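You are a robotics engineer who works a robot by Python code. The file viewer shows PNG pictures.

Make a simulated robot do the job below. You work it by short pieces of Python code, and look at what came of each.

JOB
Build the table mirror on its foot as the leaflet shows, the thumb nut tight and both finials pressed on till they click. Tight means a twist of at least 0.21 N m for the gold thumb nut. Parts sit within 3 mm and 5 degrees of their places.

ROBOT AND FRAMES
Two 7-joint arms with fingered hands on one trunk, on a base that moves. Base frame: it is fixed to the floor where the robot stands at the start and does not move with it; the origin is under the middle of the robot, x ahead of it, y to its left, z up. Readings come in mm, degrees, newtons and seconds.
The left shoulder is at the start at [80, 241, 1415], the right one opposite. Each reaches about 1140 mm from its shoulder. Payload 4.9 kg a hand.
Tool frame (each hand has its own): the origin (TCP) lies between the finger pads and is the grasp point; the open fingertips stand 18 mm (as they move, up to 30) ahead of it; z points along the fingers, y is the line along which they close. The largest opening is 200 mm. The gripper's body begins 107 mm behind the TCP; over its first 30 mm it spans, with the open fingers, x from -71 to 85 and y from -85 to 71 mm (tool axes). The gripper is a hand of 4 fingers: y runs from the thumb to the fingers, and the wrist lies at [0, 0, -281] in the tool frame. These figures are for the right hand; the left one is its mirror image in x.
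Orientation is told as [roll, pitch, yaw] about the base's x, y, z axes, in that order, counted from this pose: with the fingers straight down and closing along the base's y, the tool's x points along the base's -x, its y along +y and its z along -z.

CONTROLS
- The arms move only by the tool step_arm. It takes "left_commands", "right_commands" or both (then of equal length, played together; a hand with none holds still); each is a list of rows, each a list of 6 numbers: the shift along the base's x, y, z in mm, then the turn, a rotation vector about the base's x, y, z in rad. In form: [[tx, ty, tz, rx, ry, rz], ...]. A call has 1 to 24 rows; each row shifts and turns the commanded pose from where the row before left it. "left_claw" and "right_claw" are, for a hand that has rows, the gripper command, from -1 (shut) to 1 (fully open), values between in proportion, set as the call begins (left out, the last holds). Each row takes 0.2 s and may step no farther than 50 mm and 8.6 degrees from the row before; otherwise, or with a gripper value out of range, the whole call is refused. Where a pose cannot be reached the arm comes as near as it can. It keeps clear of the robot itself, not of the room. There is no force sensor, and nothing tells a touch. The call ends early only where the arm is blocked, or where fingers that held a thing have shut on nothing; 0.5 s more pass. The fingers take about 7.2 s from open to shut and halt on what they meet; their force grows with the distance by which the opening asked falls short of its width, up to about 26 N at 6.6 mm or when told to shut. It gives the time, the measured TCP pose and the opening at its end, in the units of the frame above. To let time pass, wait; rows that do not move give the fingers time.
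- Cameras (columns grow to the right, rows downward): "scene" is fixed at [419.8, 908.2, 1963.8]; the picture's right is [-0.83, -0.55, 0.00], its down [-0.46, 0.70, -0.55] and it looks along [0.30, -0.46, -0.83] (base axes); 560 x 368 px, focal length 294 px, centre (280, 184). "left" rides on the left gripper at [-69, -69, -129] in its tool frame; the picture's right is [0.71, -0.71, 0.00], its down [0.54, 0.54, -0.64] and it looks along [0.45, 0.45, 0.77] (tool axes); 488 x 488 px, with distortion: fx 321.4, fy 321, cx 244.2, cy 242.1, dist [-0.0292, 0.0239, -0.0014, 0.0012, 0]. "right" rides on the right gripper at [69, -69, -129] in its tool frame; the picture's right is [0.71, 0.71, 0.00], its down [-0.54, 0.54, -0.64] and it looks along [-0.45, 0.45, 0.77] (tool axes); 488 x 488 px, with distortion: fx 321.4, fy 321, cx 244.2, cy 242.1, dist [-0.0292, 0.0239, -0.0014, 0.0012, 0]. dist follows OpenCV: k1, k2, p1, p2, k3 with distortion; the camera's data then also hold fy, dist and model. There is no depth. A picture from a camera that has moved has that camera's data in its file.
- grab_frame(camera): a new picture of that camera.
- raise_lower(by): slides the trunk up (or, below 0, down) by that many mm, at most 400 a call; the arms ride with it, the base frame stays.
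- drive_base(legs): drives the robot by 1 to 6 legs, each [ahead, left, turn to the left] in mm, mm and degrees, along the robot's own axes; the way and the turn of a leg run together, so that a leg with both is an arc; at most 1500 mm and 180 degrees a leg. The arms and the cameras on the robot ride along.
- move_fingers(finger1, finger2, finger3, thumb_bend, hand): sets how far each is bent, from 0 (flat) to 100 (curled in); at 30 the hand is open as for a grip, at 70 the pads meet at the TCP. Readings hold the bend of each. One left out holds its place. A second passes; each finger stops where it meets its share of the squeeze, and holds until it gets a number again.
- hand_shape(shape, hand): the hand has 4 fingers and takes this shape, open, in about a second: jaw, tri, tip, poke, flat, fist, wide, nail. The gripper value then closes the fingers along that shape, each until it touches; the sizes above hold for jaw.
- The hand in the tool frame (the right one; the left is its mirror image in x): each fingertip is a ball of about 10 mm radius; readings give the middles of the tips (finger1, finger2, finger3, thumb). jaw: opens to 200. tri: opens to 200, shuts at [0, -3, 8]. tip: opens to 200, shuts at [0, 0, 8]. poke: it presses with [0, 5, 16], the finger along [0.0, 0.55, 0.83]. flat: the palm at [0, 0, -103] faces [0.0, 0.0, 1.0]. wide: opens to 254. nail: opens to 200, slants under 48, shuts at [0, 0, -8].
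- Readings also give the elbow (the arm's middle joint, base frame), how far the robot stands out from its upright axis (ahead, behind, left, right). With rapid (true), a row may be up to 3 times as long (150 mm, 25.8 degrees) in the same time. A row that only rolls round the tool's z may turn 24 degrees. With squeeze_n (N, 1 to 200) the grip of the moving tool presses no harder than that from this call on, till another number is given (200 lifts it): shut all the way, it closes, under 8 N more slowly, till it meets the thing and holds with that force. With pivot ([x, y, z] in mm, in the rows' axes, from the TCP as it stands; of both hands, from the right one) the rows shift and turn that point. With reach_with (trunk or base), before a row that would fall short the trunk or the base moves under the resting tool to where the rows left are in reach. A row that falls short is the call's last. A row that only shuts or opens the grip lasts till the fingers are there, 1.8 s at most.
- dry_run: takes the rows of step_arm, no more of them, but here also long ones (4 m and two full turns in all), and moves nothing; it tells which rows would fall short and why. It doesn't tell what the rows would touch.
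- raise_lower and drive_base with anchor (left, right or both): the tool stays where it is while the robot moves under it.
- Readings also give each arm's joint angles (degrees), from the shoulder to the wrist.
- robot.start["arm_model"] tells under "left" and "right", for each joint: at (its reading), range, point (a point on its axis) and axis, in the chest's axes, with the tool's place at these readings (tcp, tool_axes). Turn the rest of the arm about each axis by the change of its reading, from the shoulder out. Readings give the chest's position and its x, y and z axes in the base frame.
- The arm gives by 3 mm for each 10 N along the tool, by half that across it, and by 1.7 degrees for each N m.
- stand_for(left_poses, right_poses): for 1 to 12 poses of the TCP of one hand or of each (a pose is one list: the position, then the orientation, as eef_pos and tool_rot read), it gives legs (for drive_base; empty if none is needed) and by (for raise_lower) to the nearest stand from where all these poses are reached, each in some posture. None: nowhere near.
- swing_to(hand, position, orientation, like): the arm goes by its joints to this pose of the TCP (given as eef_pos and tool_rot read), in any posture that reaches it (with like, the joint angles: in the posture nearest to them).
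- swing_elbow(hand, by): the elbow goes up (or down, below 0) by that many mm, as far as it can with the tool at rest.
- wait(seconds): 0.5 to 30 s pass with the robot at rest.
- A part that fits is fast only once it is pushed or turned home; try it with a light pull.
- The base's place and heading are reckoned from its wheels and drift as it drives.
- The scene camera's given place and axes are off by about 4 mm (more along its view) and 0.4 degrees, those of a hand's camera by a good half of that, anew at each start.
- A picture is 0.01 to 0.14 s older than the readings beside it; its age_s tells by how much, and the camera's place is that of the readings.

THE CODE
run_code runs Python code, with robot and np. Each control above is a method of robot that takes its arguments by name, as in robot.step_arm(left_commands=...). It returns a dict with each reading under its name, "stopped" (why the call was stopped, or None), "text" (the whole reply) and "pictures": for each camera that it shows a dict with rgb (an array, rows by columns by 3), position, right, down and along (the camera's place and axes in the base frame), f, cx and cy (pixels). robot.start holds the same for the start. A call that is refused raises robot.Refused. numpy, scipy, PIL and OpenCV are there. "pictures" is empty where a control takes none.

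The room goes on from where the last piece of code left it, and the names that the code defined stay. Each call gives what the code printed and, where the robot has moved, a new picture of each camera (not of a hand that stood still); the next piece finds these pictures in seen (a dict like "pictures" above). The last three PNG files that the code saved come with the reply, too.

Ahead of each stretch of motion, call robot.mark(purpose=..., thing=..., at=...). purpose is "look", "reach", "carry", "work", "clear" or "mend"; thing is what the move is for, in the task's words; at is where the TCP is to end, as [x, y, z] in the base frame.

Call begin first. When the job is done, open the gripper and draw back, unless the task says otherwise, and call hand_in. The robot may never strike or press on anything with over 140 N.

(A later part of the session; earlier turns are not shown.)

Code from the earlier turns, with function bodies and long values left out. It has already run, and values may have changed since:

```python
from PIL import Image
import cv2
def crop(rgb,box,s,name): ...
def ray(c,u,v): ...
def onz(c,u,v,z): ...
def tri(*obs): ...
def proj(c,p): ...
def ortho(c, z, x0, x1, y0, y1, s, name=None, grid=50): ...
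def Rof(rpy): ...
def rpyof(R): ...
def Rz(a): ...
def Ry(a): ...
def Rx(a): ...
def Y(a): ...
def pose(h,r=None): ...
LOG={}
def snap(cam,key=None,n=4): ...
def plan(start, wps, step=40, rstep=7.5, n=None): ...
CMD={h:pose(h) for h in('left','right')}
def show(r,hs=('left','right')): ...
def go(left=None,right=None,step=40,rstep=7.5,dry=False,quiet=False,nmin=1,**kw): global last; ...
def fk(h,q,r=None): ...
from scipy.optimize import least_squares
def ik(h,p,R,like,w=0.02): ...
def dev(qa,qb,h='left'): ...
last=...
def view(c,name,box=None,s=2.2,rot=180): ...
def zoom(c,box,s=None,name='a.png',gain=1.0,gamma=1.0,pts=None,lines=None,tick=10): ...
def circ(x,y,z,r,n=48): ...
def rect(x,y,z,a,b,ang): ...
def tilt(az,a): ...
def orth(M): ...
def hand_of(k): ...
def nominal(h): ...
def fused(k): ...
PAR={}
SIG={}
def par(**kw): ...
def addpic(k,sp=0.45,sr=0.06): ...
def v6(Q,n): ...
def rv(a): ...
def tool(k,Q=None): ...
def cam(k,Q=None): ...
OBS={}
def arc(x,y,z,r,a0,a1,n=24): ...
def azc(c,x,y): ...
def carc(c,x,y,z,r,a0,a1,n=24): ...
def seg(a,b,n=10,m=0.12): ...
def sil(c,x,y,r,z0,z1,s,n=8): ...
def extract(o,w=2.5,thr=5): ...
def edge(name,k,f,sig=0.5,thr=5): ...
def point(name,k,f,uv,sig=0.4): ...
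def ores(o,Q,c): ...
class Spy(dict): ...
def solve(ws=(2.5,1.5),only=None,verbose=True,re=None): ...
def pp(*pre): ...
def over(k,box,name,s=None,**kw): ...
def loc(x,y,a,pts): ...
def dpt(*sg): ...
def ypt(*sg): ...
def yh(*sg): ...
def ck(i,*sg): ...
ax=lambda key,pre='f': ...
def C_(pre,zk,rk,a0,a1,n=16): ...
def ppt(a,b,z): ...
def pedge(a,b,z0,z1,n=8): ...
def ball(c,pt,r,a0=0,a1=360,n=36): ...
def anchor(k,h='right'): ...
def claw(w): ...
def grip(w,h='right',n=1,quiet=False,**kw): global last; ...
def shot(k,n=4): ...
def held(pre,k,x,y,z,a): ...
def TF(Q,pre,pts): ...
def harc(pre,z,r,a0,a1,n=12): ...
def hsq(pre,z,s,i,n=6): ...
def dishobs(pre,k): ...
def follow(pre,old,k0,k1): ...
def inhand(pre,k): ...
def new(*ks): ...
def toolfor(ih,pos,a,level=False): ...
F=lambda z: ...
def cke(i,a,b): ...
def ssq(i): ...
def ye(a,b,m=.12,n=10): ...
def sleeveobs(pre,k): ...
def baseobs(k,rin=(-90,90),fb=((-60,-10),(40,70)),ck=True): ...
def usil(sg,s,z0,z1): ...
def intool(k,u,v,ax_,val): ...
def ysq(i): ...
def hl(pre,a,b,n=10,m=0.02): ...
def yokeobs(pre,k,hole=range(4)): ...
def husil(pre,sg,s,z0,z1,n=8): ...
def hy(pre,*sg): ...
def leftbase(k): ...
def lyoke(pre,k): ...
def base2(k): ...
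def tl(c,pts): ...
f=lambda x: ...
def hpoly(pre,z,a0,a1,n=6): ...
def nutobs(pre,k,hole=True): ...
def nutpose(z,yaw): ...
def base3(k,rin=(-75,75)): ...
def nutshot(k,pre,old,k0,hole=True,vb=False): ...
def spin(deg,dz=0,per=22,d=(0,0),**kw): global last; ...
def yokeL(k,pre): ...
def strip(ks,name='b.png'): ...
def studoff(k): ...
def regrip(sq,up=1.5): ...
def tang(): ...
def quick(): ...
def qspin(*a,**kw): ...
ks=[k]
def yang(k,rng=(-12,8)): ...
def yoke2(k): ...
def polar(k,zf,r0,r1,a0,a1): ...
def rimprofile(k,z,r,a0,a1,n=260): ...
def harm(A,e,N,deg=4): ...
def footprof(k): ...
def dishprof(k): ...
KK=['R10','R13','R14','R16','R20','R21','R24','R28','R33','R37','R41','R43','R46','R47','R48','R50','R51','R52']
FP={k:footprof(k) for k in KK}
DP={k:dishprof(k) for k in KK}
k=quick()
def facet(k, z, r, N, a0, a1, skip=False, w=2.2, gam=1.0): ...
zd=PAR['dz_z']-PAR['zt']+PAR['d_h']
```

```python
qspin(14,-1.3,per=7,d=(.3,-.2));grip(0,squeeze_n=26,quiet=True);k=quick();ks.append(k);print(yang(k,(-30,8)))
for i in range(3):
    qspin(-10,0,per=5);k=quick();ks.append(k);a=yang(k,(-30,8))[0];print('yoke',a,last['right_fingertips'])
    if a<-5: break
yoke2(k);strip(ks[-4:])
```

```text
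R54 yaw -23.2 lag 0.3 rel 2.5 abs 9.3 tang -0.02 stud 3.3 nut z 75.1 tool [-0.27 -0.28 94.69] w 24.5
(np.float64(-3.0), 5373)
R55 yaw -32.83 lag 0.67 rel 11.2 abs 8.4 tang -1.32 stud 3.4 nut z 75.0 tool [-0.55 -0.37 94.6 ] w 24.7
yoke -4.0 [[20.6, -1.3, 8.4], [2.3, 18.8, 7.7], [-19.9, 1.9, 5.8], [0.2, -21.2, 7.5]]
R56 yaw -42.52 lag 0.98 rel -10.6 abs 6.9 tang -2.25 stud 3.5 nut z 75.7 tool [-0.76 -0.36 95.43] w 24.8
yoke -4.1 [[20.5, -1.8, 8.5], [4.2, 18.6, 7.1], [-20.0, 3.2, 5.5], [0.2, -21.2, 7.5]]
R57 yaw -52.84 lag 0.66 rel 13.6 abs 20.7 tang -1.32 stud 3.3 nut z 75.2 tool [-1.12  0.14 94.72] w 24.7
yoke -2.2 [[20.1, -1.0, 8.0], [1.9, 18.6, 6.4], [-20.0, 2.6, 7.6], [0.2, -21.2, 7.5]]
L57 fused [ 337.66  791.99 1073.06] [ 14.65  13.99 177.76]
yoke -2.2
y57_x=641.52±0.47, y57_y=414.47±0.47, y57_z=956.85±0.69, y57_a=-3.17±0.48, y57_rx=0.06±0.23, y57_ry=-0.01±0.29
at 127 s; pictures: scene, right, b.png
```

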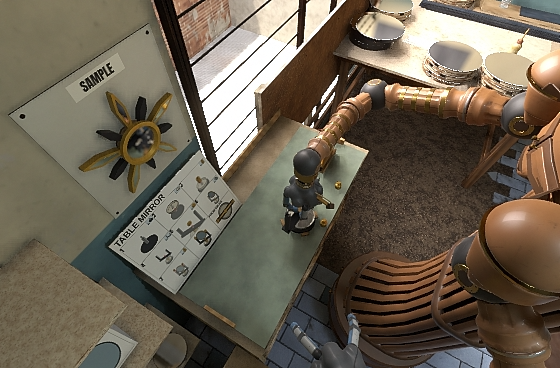

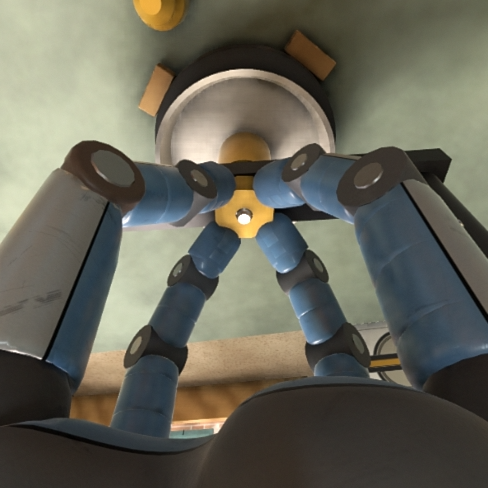

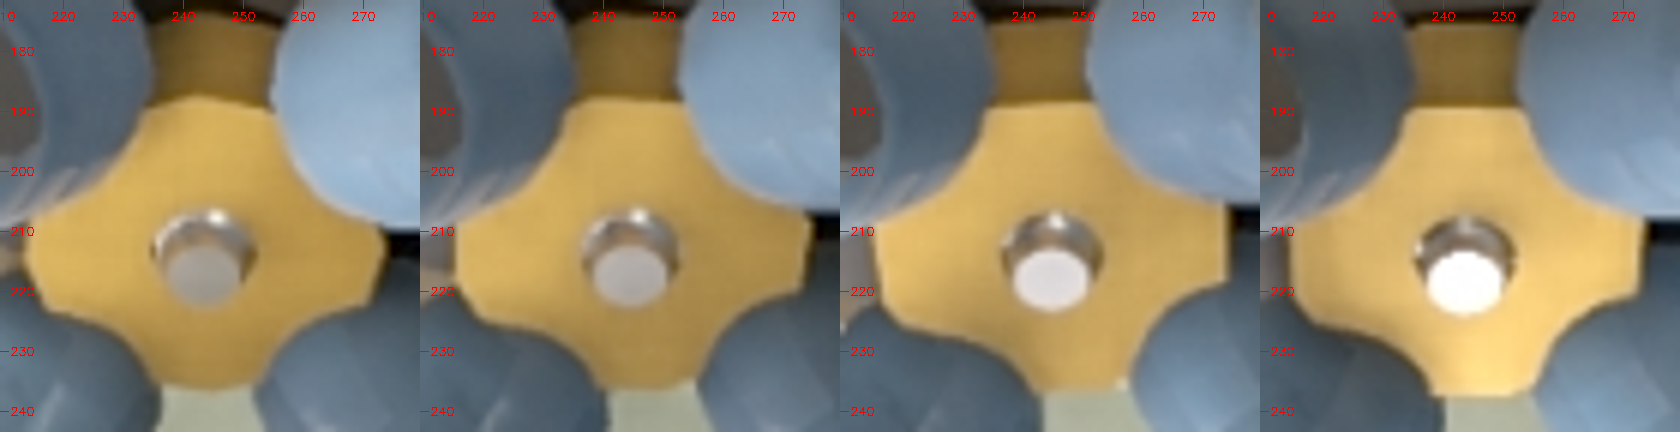

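```python
for i in range(3):
    qspin(-10,0,per=5);k=quick();ks.append(k);a=yang(k,(-30,8))[0];print('yoke',a,last['right_fingertips'],last['right_tool_rot'])
    if a<-6 or tang()<-3.2: break
yoke2(k);strip(ks[-4:])
print(k,facet(k,0,PAR['f_r'],48,-50,50,True,1.6),harm(*footprof(k),48),facet(k,zd,PAR['d_r'],64,-55,55,w=1.6))
```

```text
R58 yaw -61.96 lag 1.54 rel -13.6 abs 14.4 tang -1.48 stud 3.1 nut z 75.2 tool [-0.96  0.51 94.41] w 25.1
yoke -2.6 [[20.3, -0.1, 6.4], [2.6, 20.2, 7.2], [-20.2, 3.4, 7.1], [0.2, -21.2, 7.5]] [-0.1, 0.0, -62.0]
R59 yaw -72.24 lag 1.26 rel 3.8 abs 21.6 tang 1.05 stud 3.1 nut z 75.6 tool [-0.53  2.2  94.88] w 25.1
yoke -16.6 [[18.9, 3.3, 6.7], [-1.1, 19.8, 8.1], [-20.9, 0.4, 7.0], [0.2, -21.2, 7.5]] [-0.4, 0.0, -72.2]
L59 fused [ 338.01  792.44 1072.71] [ 14.71  13.98 177.77]
yoke -16.6
y59_x=641.55±0.47, y59_y=414.50±0.47, y59_z=956.88±0.68, y59_a=-16.62±0.63, y59_rx=-0.00±0.25, y59_ry=0.01±0.29
R59 (0.099, 0.56) (np.float64(0.1225166726132318), np.float64(0.6936319933176759)) (0.013, 4.06)
at 129 s; pictures: scene, right, b.png
```

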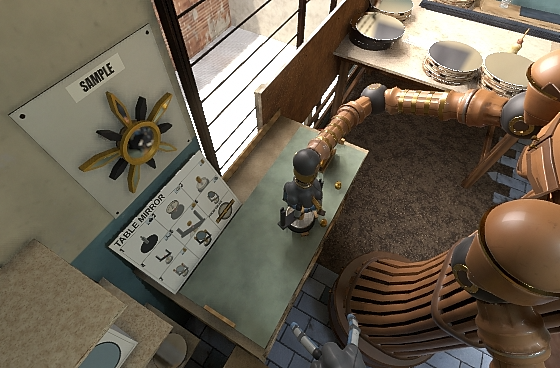

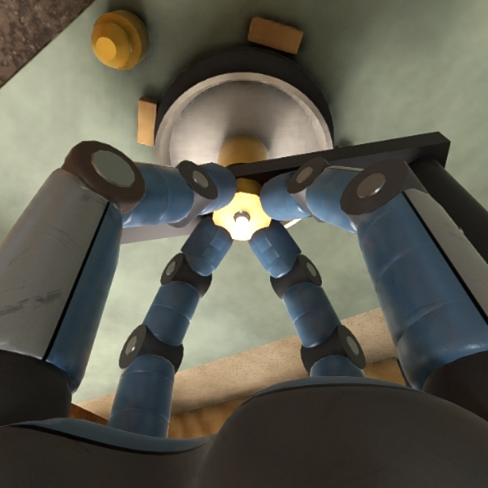

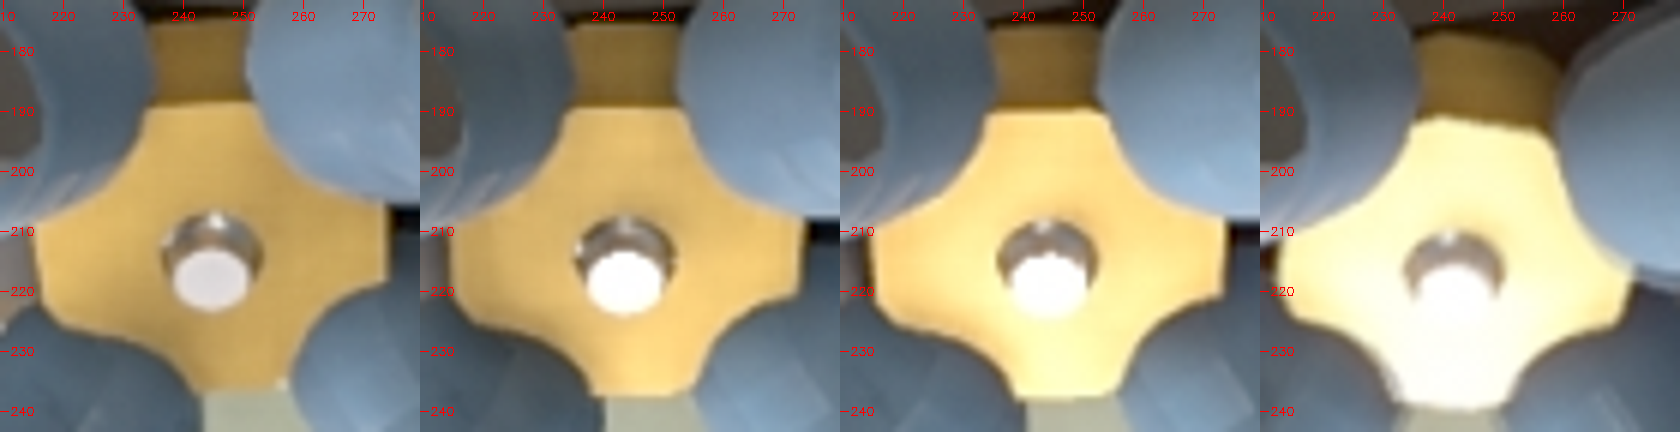

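```python
robot.mark(purpose='clear',thing='thumb nut',at=[641.5,414.5,1020])
grip(36)
go(right=[(CMD['right'][0]+[0,0,30],Y(-64))],step=12)
c=shot('R60',8);base3('R60',(-50,50));solve(ws=(3,2,1.5),verbose=new('R60'),re=new('R60'));yoke2('R60');k='R60'
print(k,facet(k,0,PAR['f_r'],48,-50,50,True,1.6),harm(*footprof(k),48),facet(k,zd,PAR['d_r'],64,-55,55,w=1.6),harm(*dishprof(k),64))
over('R60',(90,0,400,260),'a.png',4,gamma=.7)
zoom(cam('L60'),(150,255,310,415),6,'b.png',gain=1.5,gamma=.7)
```

```text
t 131.6 stopped None
right [640.4, 414.4, 989.1] [-0.4, 0.1, -73.1] w 36.3 jaw [63.0, 63.0, 63.0, 63.0] 
   tips [[26.8, 0.2, 7.4], [-0.9, 27.2, 7.8], [-27.4, -0.8, 7.7], [-0.2, -27.4, 7.7]] 
   q [13.4, 66.4, -88.3, 103.2, 67.5, -96.7, 71.3] elbow [586.9, 1.1, 1237.7] cmd [641.91 414.28 989.05] [  0.    0.  -73.5]
t 132.6 stopped None
right [642.1, 413.4, 1019.5] [0.1, 0.1, -63.7] w 36.3 jaw [63.0, 63.0, 63.0, 63.0] 
   tips [[26.8, 0.2, 7.4], [-0.9, 27.2, 7.8], [-27.4, -0.8, 7.7], [-0.2, -27.4, 7.7]] 
   q [13.3, 68.9, -86.8, 104.7, 70.0, -97.9, 63.1] elbow [594.1, 1.8, 1257.5] cmd [ 641.91  414.28 1019.05] [  0.   0. -64.]
R60 fused [ 641.63  413.87 1019.79] [  0.14   0.07 -63.71]
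R60:dzrin[16] -0.05/0.68; R60:ck1[0] +0.00/0.00; R60:fb1[6] -0.05/0.94
L60 fused [ 337.76  792.18 1072.77] [ 14.66  13.94 177.76]
yoke -14.8
y60_x=641.56±0.47, y60_y=414.53±0.47, y60_z=957.03±0.68, y60_a=-16.53±0.63, y60_rx=0.01±0.25, y60_ry=-0.01±0.29
R60 (0.109, 0.42) (np.float64(0.1707187927648421), np.float64(0.8494271444497739)) (0.014, 0.12) (np.float64(0.013336187948816601), np.float64(4.1837460092334275))
at 133 s; pictures: scene, right, a.png, b.png
```

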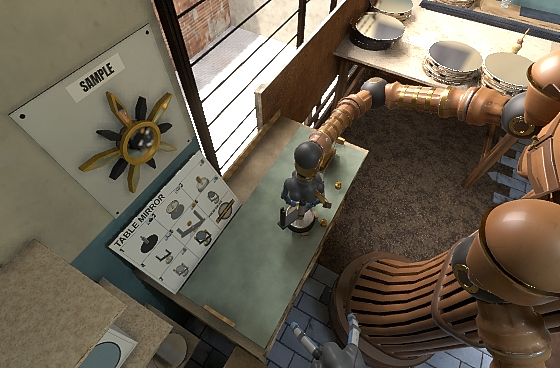

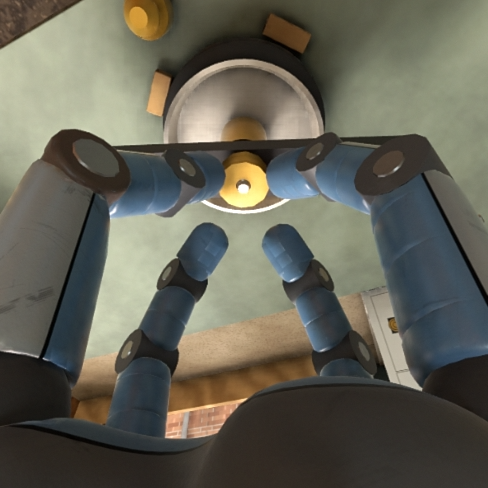

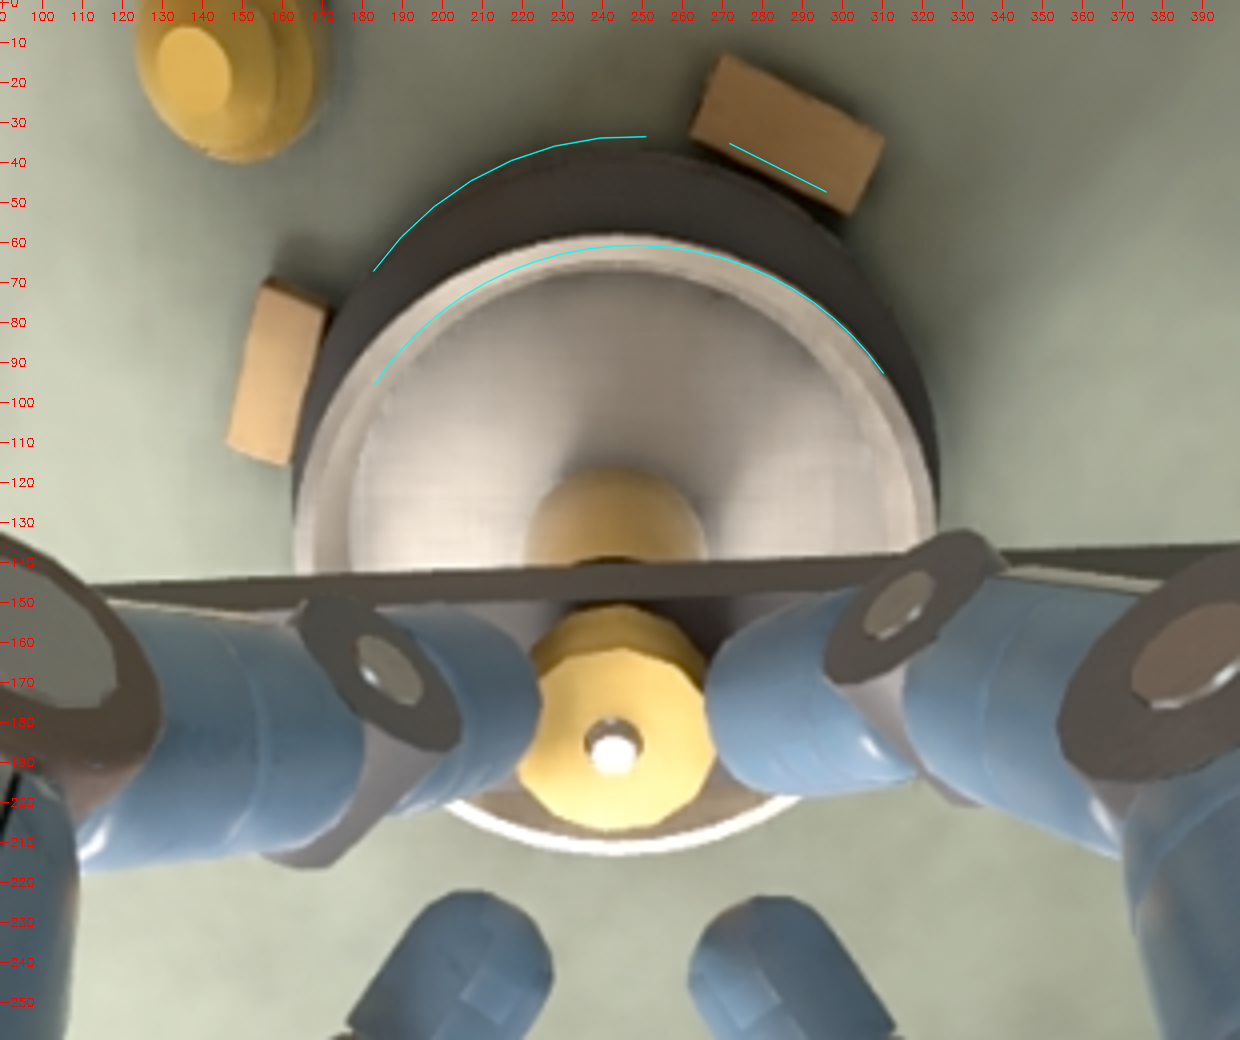

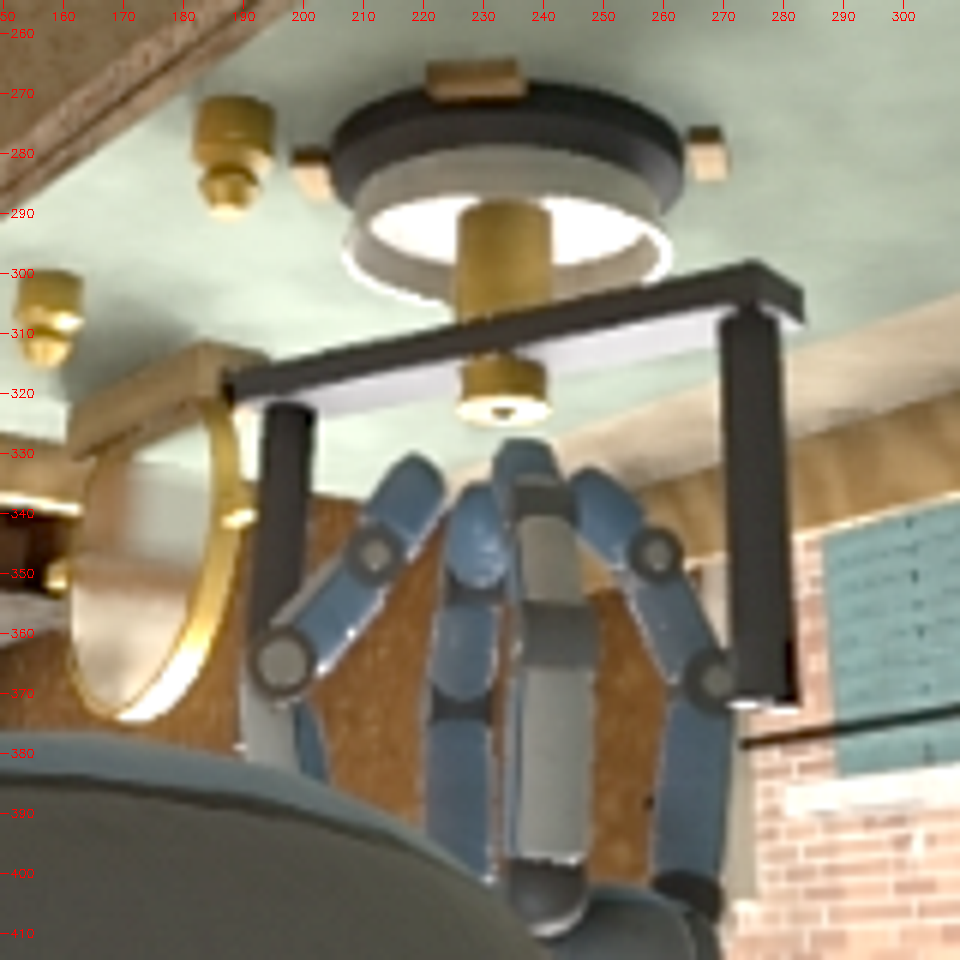

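```python
for n in list(OBS):
    kk=n.split(':')[0]
    if int(kk[1:])>=41: del OBS[n]
def reset(k):
    for i in range(6): PAR[f'{k}_{i}']=0.
reset('R60');reset('L60')
held('st','R60',641.5,414.5,957,-16.5);SIG['st_rx']=SIG['st_ry']=.4
def chock(k,i,which=(0,1,2,3)):
    E=[((0,1,1),(0,-1,1)),((1,1,1),(1,-1,1)),((0,1,1),(1,1,1)),((0,-1,1),(1,-1,1))]
    for j in which: edge(f'ck{i}{j}',k,cke(i,*E[j]))
point('ck','R60',ck(1,(0,1,1),(0,-1,1),(1,-1,1)),[(261.7,33.3),(301.5,53.4),(310.7,34.5)],.5)
point('ck2','R60',ck(2,(0,1,1),(1,1,1)),[(161.5,116.0),(145.8,110.3)],.5)
point('pt','R60',lambda Q,c:[[Q['st_x'],Q['st_y'],Q['zt']+Q['p_top']]],(242.6,187.8),.5)
def lstand(k,ups=((1,1,22,100),(1,-1,22,60),(-1,1,18,50),(-1,-1,18,50))):
    point('ck',k,lambda Q,c:carc(c,Q['g1_x'],Q['g1_y'],Q['zt'],Q['g_r'],0,0,1),(188.5,270.7),.3) if False else None
    edge('fbot',k,C_('st',None,'f_r',-70,-30,6));edge('fbot2',k,C_('st',None,'f_r',30,70,6))
    for sg,s,z0,z1 in ups: edge(f'u{sg}{s}',k,husil('st',sg,s,z0,z1))
    edge('b1',k,hl('st',(-1,-85,0),(-1,100,0),14));edge('b3',k,hl('st',(-.8,102.5,0),(.8,102.5,0),6))
lstand('L60')
solve(ws=(2,1.5),verbose=False,re=new('R60','L60'))
edge('fb','R60',C_('st',None,'f_r',-5,40,10));edge('e0','R60',hl('st',(-1,-80,0),(-1,-15,0)));edge('e1','R60',hl('st',(-1,68,0),(-1,98,0)));edge('e2','R60',hl('st',(-1,-35,1),(-1,35,1)),thr=2)
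solve(ws=(2,1.5),verbose=new('R60','L60'),re=new('R60','L60'));pp('st','f_','zt');k='R60';print(tool(k)[0])
print(k,facet(k,0,PAR['f_r'],48,-50,50,True,1.6),harm(*footprof(k),48),facet(k,zd,PAR['d_r'],64,-55,55,w=1.6),harm(*dishprof(k),64))
zoom(cam('L4'),(145,300,205,385),12,'a.png',gain=1.2,gamma=.8)
zoom(cam('R1'),(360,55,488,190),8,'b.png')
zoom(cam('R3'),(345,70,475,170),9,'c.png')
```

```text
R60:ck[6] -0.01/0.30; R60:ck2[4] -0.02/0.34; R60:pt[2] +0.10/0.10; L60:fbot[6] +0.04/0.09; L60:fbot2[6] +0.02/0.05; L60:u11[8] -0.02/0.12; L60:u1-1[8] +0.01/0.12; L60:u-11[8] +0.07/0.15; L60:u-1-1[8] -0.04/0.24; L60:b1[14] +0.02/0.11; L60:b3[6] +0.09/0.09; R60:fb[6] -0.52/0.95; R60:e0[10] -0.00/0.12; R60:e1[10] -0.02/0.11; R60:e2[9] -0.01/0.30
zt=893.43±0.48, f_x=641.77±0.11, f_y=414.30±0.10, f_r=61.85±0.08, f_h=11.70±0.20, f_c=20.66±0.47, st_x=642.21±0.21, st_y=412.53±0.30, st_z=957.22±0.58, st_a=-16.64±0.12, st_rx=-0.05±0.22, st_ry=0.06±0.30
[ 641.44  414.3  1019.78]
R60 (0.066, 5.64) (np.float64(0.15098982263987668), np.float64(4.3668890974437815)) (0.009, 4.42) (np.float64(0.012586024483219644), np.float64(2.564444305848307))
at 133 s; pictures: a.png, b.png, c.png
```

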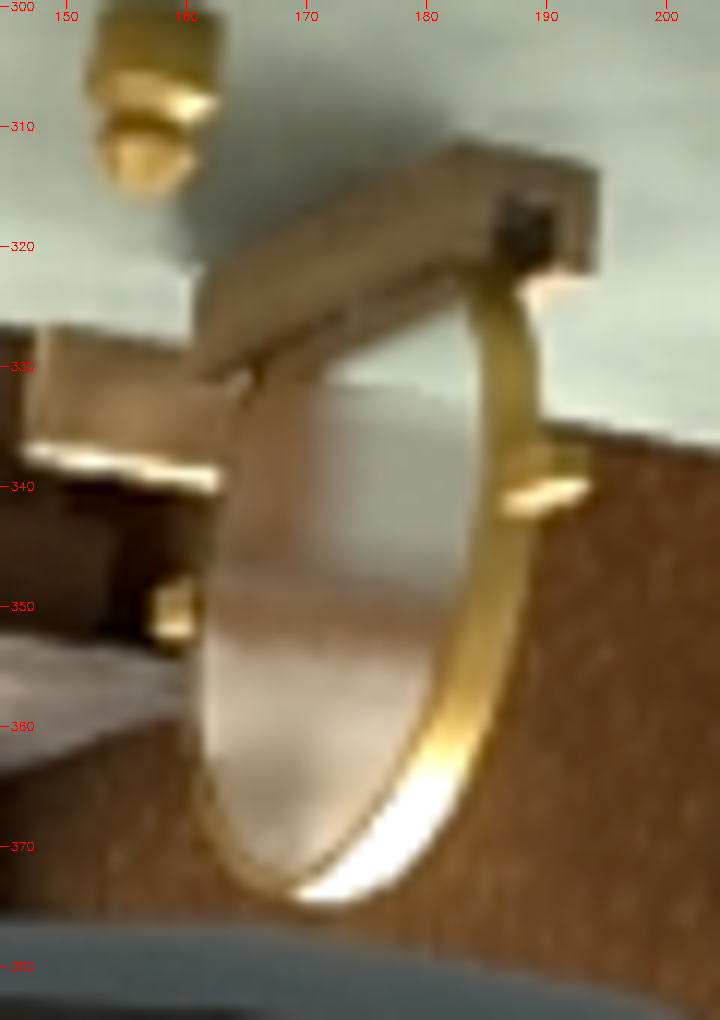

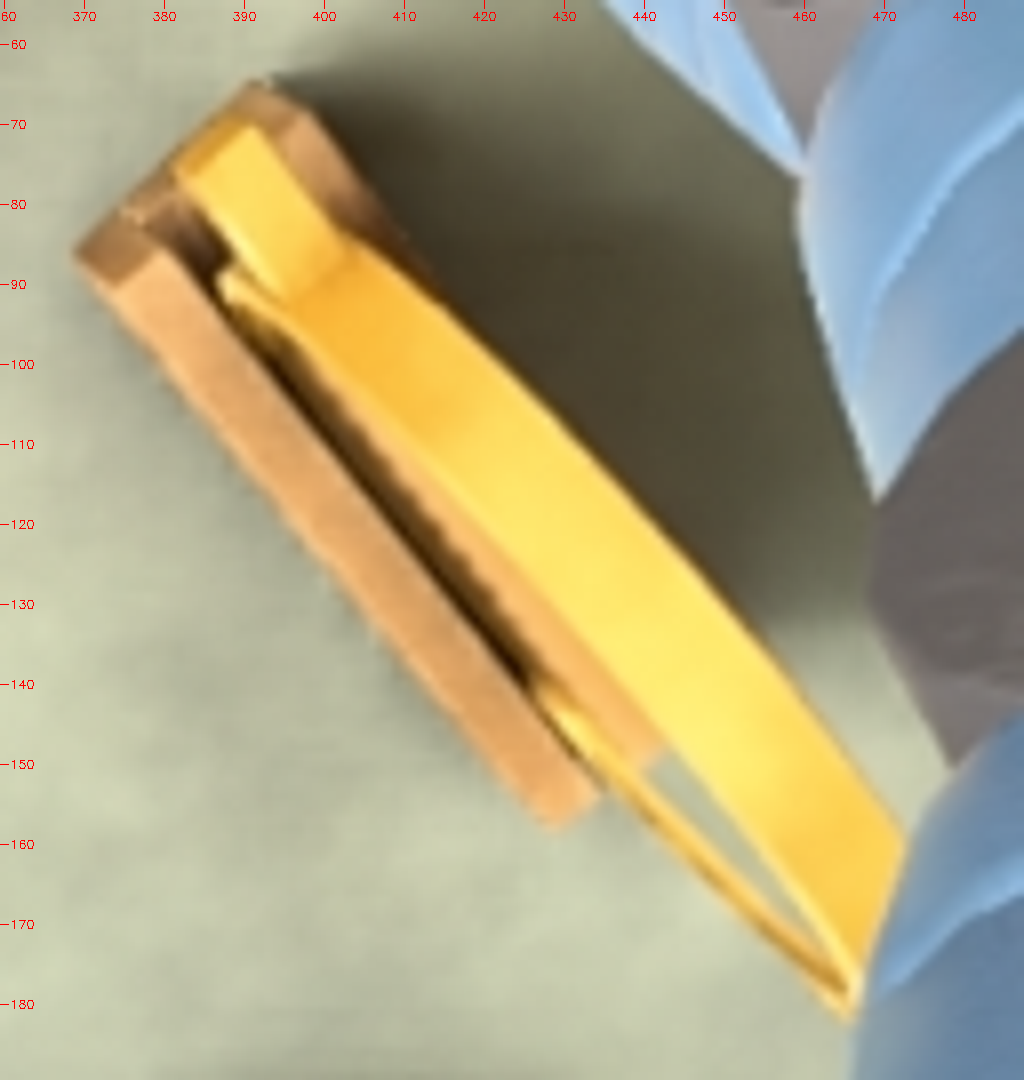

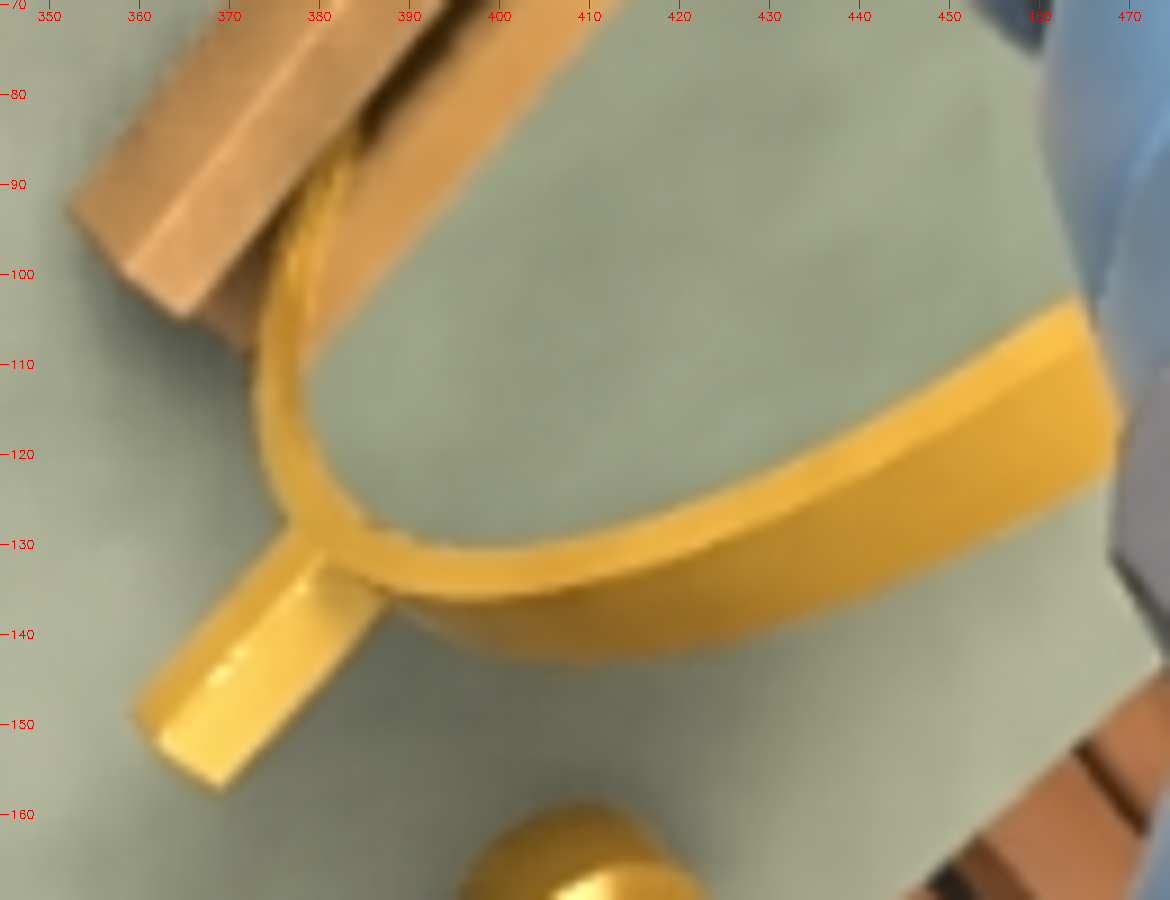

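```python
del OBS['R60:fb']
def withstand(fn,*a,**kw):
    o=(PAR['f_x'],PAR['f_y']);PAR['f_x'],PAR['f_y']=PAR['st_x'],PAR['st_y']
    try: return fn(*a,**kw)
    finally: PAR['f_x'],PAR['f_y']=o
def facets(k): return withstand(lambda:(facet(k,0,PAR['f_r'],48,-50,50,True,1.6),np.round(harm(*footprof(k),48),2),facet(k,zd,PAR['d_r'],64,-55,55,w=1.6),np.round(harm(*dishprof(k),64),2)))
print(facets('R60'))
held('mi','R3',692,96,971,3.7);par(M_r=75,M_t=14,M_l=99,M_s=8,M_g=71)
def mp(pre,*sg): return lambda Q,c: TF(Q,pre,[[a*Q['M_s']/2,b*Q['M_l'],t*Q['M_s']/2] for a,b,t in sg])
def marc(pre,side,r,a0,a1,n=12):
    def f(Q,c):
        t=np.radians(np.linspace(a0,a1,n));return TF(Q,pre,np.stack([0*t+side*Q['M_t']/2,Q[r]*np.cos(t),Q[r]*np.sin(t)],1))
    return f
point('m','R3',mp('mi',(1,1,-1),(1,1,1),(-1,1,1)),[(358.6,148.6),(361.7,152.3),(369.0,157.5)])
point('m','R1',mp('mi',(1,-1,1),(-1,-1,1),(1,-1,-1)),[(383.3,77.8),(391.2,70.0),(380.6,75.3)])
point('m','L4',mp('mi',(1,1,1),(-1,-1,1)),[(193.7,339.8),(157.0,352.0)],.7)
solve(ws=(2,1.5),verbose=lambda n:':m' in n,re=lambda n:False);pp('mi','M_')
edge('mg','R3',marc('mi',1,'M_g',-20,55));edge('mo','R3',marc('mi',1,'M_r',12,55),thr=2);edge('mo2','R3',marc('mi',-1,'M_r',20,48));edge('mo3','R3',marc('mi',1,'M_r',-25,-8,6))
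edge('mo','R1',marc('mi',-1,'M_r',70,160));edge('mo2','R1',marc('mi',1,'M_r',-35,-5))
edge('mo','L4',marc('mi',1,'M_r',15,80));edge('mo2','L4',marc('mi',-1,'M_r',100,160),1.)
solve(ws=(3,2,1.5),verbose=lambda n:':m' in n,re=lambda n:':m' in n);pp('mi','M_')
over('L4',(145,300,205,385),'a.png',8,gain=1.2,gamma=.8);over('R1',(360,55,488,190),'b.png',6);over('R3',(345,70,475,170),'c.png',7)
```

```text
((0.034, 3.56), array([0.25, 2.54]), (0.023, 2.78), array([0.07, 2.37]))
R3:m[6] -0.02/0.22; R1:m[6] -0.01/0.14; L4:m[4] -0.02/0.25
mi_x=691.34±0.55, mi_y=97.50±0.51, mi_z=965.70±1.36, mi_a=3.85±0.28, mi_rx=0.10±0.64, mi_ry=0.51±1.79, M_r=75.00±0.00, M_t=14.00±0.00, M_l=98.39±0.47, M_s=9.76±0.30, M_g=71.00±0.00
R3:m[6] +0.01/0.21; R1:m[6] +0.01/0.23; L4:m[4] +0.40/0.54; R3:mg[12] -0.03/0.52; R3:mo[12] -0.09/0.18; R3:mo2[12] +0.10/0.14; R3:mo3[6] +0.05/0.20; R1:mo[11] -0.05/0.50; R1:mo2[10] +0.02/0.47; L4:mo[12] +0.09/0.15; L4:mo2[10] -0.53/0.71
mi_x=691.93±0.28, mi_y=97.11±0.30, mi_z=967.37±0.67, mi_a=3.52±0.12, mi_rx=0.29±0.30, mi_ry=-0.29±0.17, M_r=74.73±0.25, M_t=12.01±0.23, M_l=98.47±0.28, M_s=9.66±0.28, M_g=69.71±0.29
at 133 s; pictures: a.png, b.png, c.png
```

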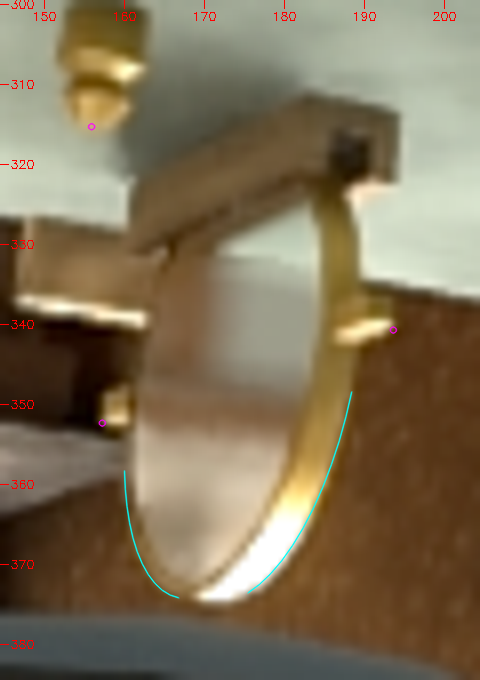

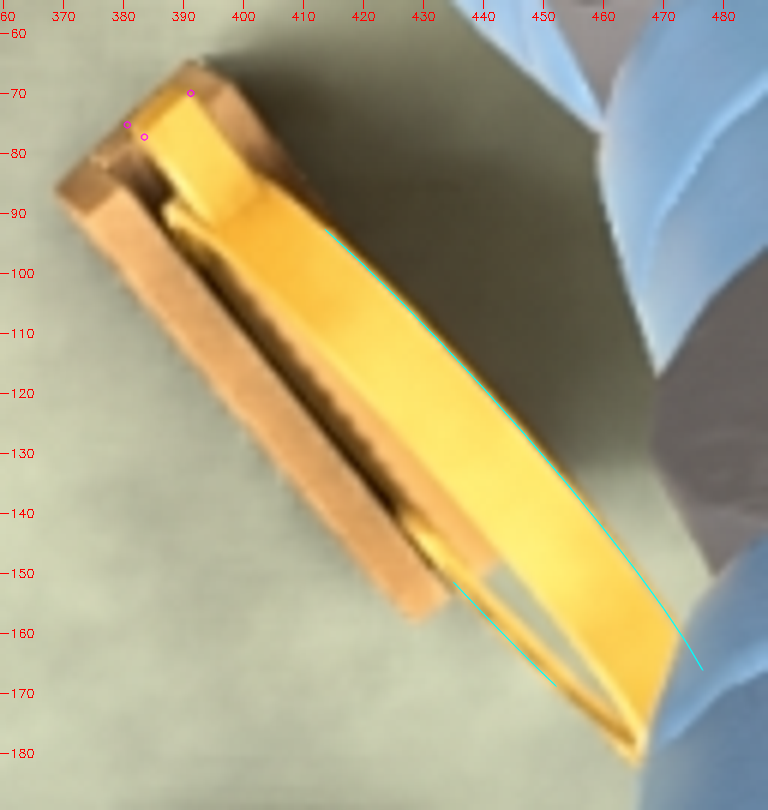

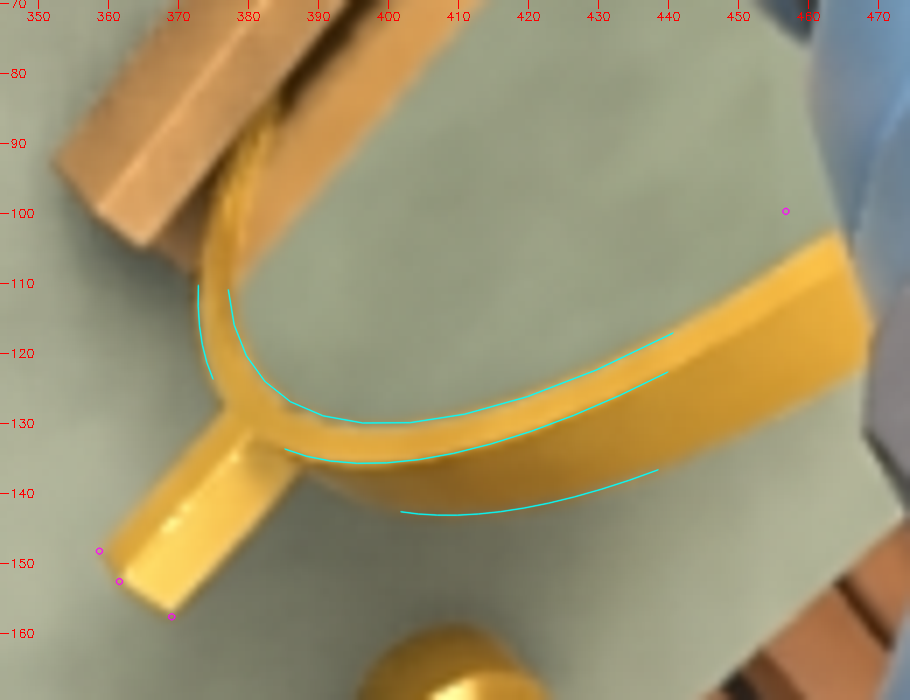

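```python
c=snap('right',None,20);LOG['R60']['rgb']=c['rgb']
par(fo_x=642,fo_y=413,do_x=642,do_y=413,do_h=zd);SIG['do_h']=.5
edge('fb','R60',C_('fo',None,'f_r',-5,42,14),thr=2);edge('fb2','R60',C_('fo',None,'f_r',-60,-40,6),thr=2);edge('ft','R60',C_('fo','f_h','f_r',-105,-70,8),thr=2);edge('ft2','R60',C_('fo','f_h','f_r',85,105,6),thr=2)
edge('dr','R60',C_('do','do_h','d_ri',-85,85,24),thr=2);edge('dr2','R60',C_('do','do_h','d_r',155,205,10));edge('dr3','R60',C_('do','do_h','d_r',55,90,8));edge('dr4','R60',C_('do','do_h','d_r',-90,-55,8))
chock('R60',1,(0,3));chock('R60',2,(0,2))
solve(ws=(2.5,2,1.5),verbose=new('R60'),re=new('R60'));pp('st','fo','do','c_','f_')
def facets(k):
    o=(PAR['f_x'],PAR['f_y'])
    try:
        PAR['f_x'],PAR['f_y']=PAR['fo_x'],PAR['fo_y'];print('foot',facet(k,0,PAR['f_r'],48,-50,50,True,1.6),facet(k,0,PAR['f_r'],48,-60,45,True,2.0),np.round(harm(*footprof(k),48),2),facet(k,PAR['f_h'],PAR['f_r'],48,-105,-60,True,1.6));A,e=footprof(k)
        PAR['f_x'],PAR['f_y']=PAR['do_x'],PAR['do_y'];print('dish',facet(k,zd,PAR['d_r'],64,-55,55,w=1.6),facet(k,zd,PAR['d_ri'],64,-55,55,w=1.6),np.round(harm(*dishprof(k),64),2))
    finally: PAR['f_x'],PAR['f_y']=o
    return A,e
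A,e=facets('R60')
im=np.full((400,1200,3),255,np.uint8)
for a_,e_ in zip(A%360,e): cv2.circle(im,(int((a_-100)*10),int(200-e_*150)),2,(0,0,255),-1)
for a_ in np.arange(105,220,7.5): cv2.line(im,(int((a_-100)*10),0),(int((a_-100)*10),400),(200,200,200),1)
Image.fromarray(im).save('b.png')
over('R60',(130,0,360,230),'a.png',5,gamma=.6)
```

```text
R60:ck[6] +0.18/0.35; R60:ck2[4] +0.19/0.48; R60:pt[2] +0.19/0.19; R60:e0[10] +0.01/0.14; R60:e1[10] -0.01/0.11; R60:e2[9] -0.00/0.30; R60:fb[11] -0.02/0.76; R60:fb2[6] -0.24/0.62; R60:ft[5] +0.25/0.72; R60:ft2[5] -0.31/0.98; R60:dr[21] -0.02/0.25; R60:dr2[10] -0.04/0.10; R60:dr3[7] +0.05/0.10; R60:dr4[6] +0.11/0.21; R60:ck10[6] -0.03/0.10; R60:ck13[6] -0.16/0.17; R60:ck20[6] -0.01/0.17; R60:ck22[6] +0.16/0.23
f_x=641.77±0.10, f_y=414.29±0.10, f_r=61.86±0.08, f_h=11.73±0.19, c_a=48.61±0.08, c_r0=63.14±0.08, c_r1=74.51±0.11, c_w=29.87±0.20, c_h=7.19±0.23, f_c=20.68±0.46, st_x=642.10±0.24, st_y=412.49±0.31, st_z=957.09±0.61, st_a=-16.65±0.11, st_rx=-0.04±0.22, st_ry=0.04±0.30, fo_x=641.75±0.18, fo_y=412.64±0.18, do_x=642.25±0.17, do_y=412.59±0.16, do_h=38.04±0.35
foot (0.064, 4.43) (0.032, 5.21) [0.25 3.15] (0.015, 1.82)
dish (0.023, 2.89) (0.012, 2.82) [0.08 2.55]
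at 133 s; pictures: b.png, a.png
```

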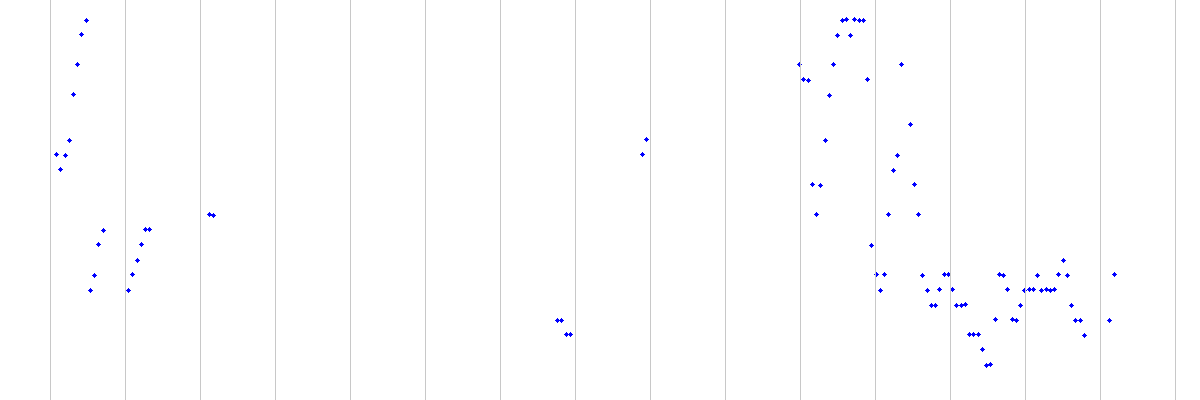

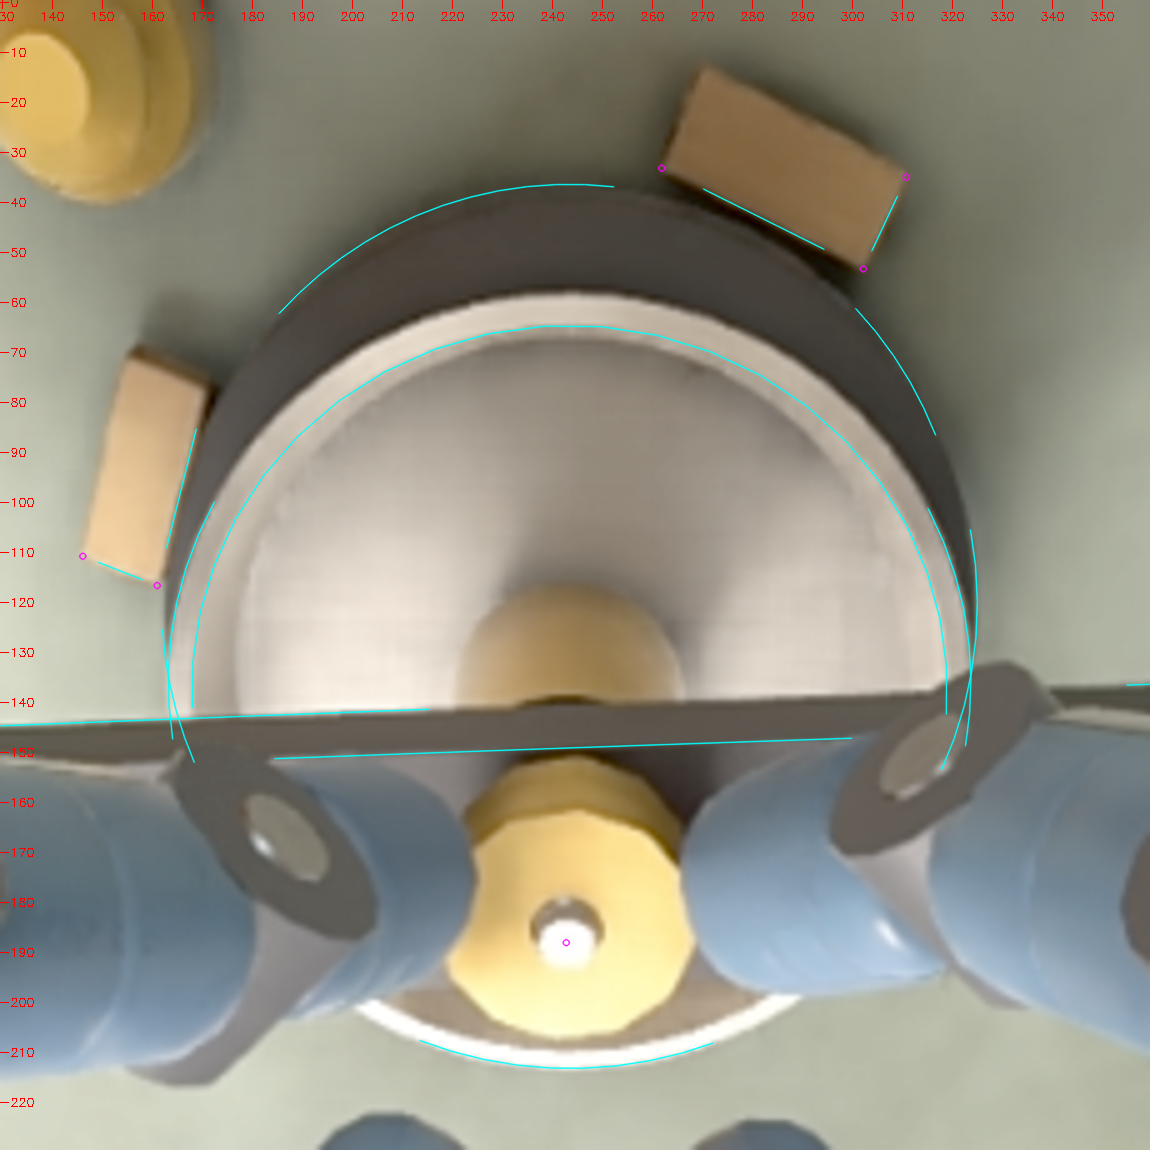

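```python
for n in('R60:fb','R60:fb2','R60:ft','R60:ft2'): del OBS[n]
anchor('R60');G=lambda z:np.array([PAR['st_x'],PAR['st_y'],z])
robot.mark(purpose='mend',thing='yoke',at=[642.1,412.5,974])
go(right=[(G(1004),Y(-61.6))],nmin=7,right_claw=claw(66))
assert last['right_width']>62
go(right=[(G(974),Y(-60.5)),(G(974),Y(-51.5))],step=12,rstep=3)
def standshot(k,a0,show_=True):
    shot(k,8);pre='s'+k[1:];held(pre,k,PAR['st_x'],PAR['st_y'],PAR['st_z'],a0);SIG[pre+'_rx']=SIG[pre+'_ry']=.3;SIG[pre+'_z']=.4
    kk='L'+k[1:];shot(kk)
    edge('fbot',kk,C_(pre,None,'f_r',-70,-30,6));edge('fbot2',kk,C_(pre,None,'f_r',30,70,6))
    for s in(1,-1): edge(f'u{s}',kk,husil(pre,1,s,18,45))
    edge('b1',kk,hl(pre,(-1,-85,0),(-1,-55,0),6));edge('b2',kk,hl(pre,(-1,60,0),(-1,100,0),8));edge('b3',kk,hl(pre,(-.8,102.5,0),(.8,102.5,0),6))
    edge('dr',k,C_(pre,'do_h','d_ri',-60,60,24),thr=2);chock(k,1,(0,3));chock(k,2,(0,2))
    solve(ws=(3,2,1.5),verbose=new(k,kk),re=new(k,kk));pp(pre+'_');print(tool(k)[0],rpyof(tool(k)[1]))
    PAR['fo_x']=PAR['do_x']=PAR[pre+'_x'];PAR['fo_y']=PAR['do_y']=PAR[pre+'_y'];facets(k)
    over(k,(90,0,400,260),'a.png',4,gamma=.7)
standshot('R61',-15.5)
```

```text
t 134.3 stopped None
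right [642.8, 412.8, 1003.7] [-0.4, -0.2, -61.8] w 67.2 jaw [57.0, 57.0, 57.0, 57.0] 
   tips [[42.8, -0.3, 8.7], [0.8, 43.0, 8.3], [-42.7, 0.2, 8.2], [0.2, -42.7, 7.9]] 
   q [13.3, 68.1, -87.9, 103.7, 69.3, -97.1, 60.6] elbow [593.8, 4.0, 1251.6] cmd [ 642.1   412.49 1004.  ] [  0.    0.  -61.6]
t 135.9 stopped None
right [642.9, 412.8, 972.4] [-0.1, -0.1, -51.4] w 67.1 jaw [57.0, 57.0, 57.0, 57.0] 
   tips [[42.8, -0.3, 8.7], [0.8, 43.0, 8.3], [-42.7, 0.2, 8.2], [0.2, -42.7, 7.9]] 
   q [13.5, 67.8, -91.4, 102.5, 67.8, -93.6, 50.2] elbow [592.6, -2.2, 1246.8] cmd [642.1  412.49 974.  ] [  0.    0.  -51.5]
R61 fused [642.27 413.15 972.63] [ -0.14  -0.17 -51.5 ]
L61 fused [ 337.66  792.19 1072.86] [ 14.66  13.94 177.76]
L61:fbot[6] -0.02/0.07; L61:fbot2[6] -0.03/0.13; L61:u1[5] +0.05/0.10; L61:u-1[8] -0.01/0.10; L61:b1[6] +0.08/0.39; L61:b2[8] +0.00/0.23; L61:b3[6] +0.02/0.06; R61:dr[21] +0.21/0.71; R61:ck10[6] -0.04/0.16; R61:ck13[6] +0.14/0.17; R61:ck20[6] -0.17/0.19; R61:ck22[6] -0.05/0.11
s61_x=642.24±0.17, s61_y=412.42±0.18, s61_z=957.07±0.34, s61_a=-16.88±0.51, s61_rx=-0.10±0.22, s61_ry=0.05±0.29
[642.14 413.02 973.07] [ -0.15  -0.16 -51.52]
foot (0.071, 2.84) (0.033, 3.13) [0.08 3.95] (0.024, 3.73)
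dish (0.014, 3.15) (0.003, 5.38) [0.04 2.11]
at 136 s; pictures: scene, right, a.png
```

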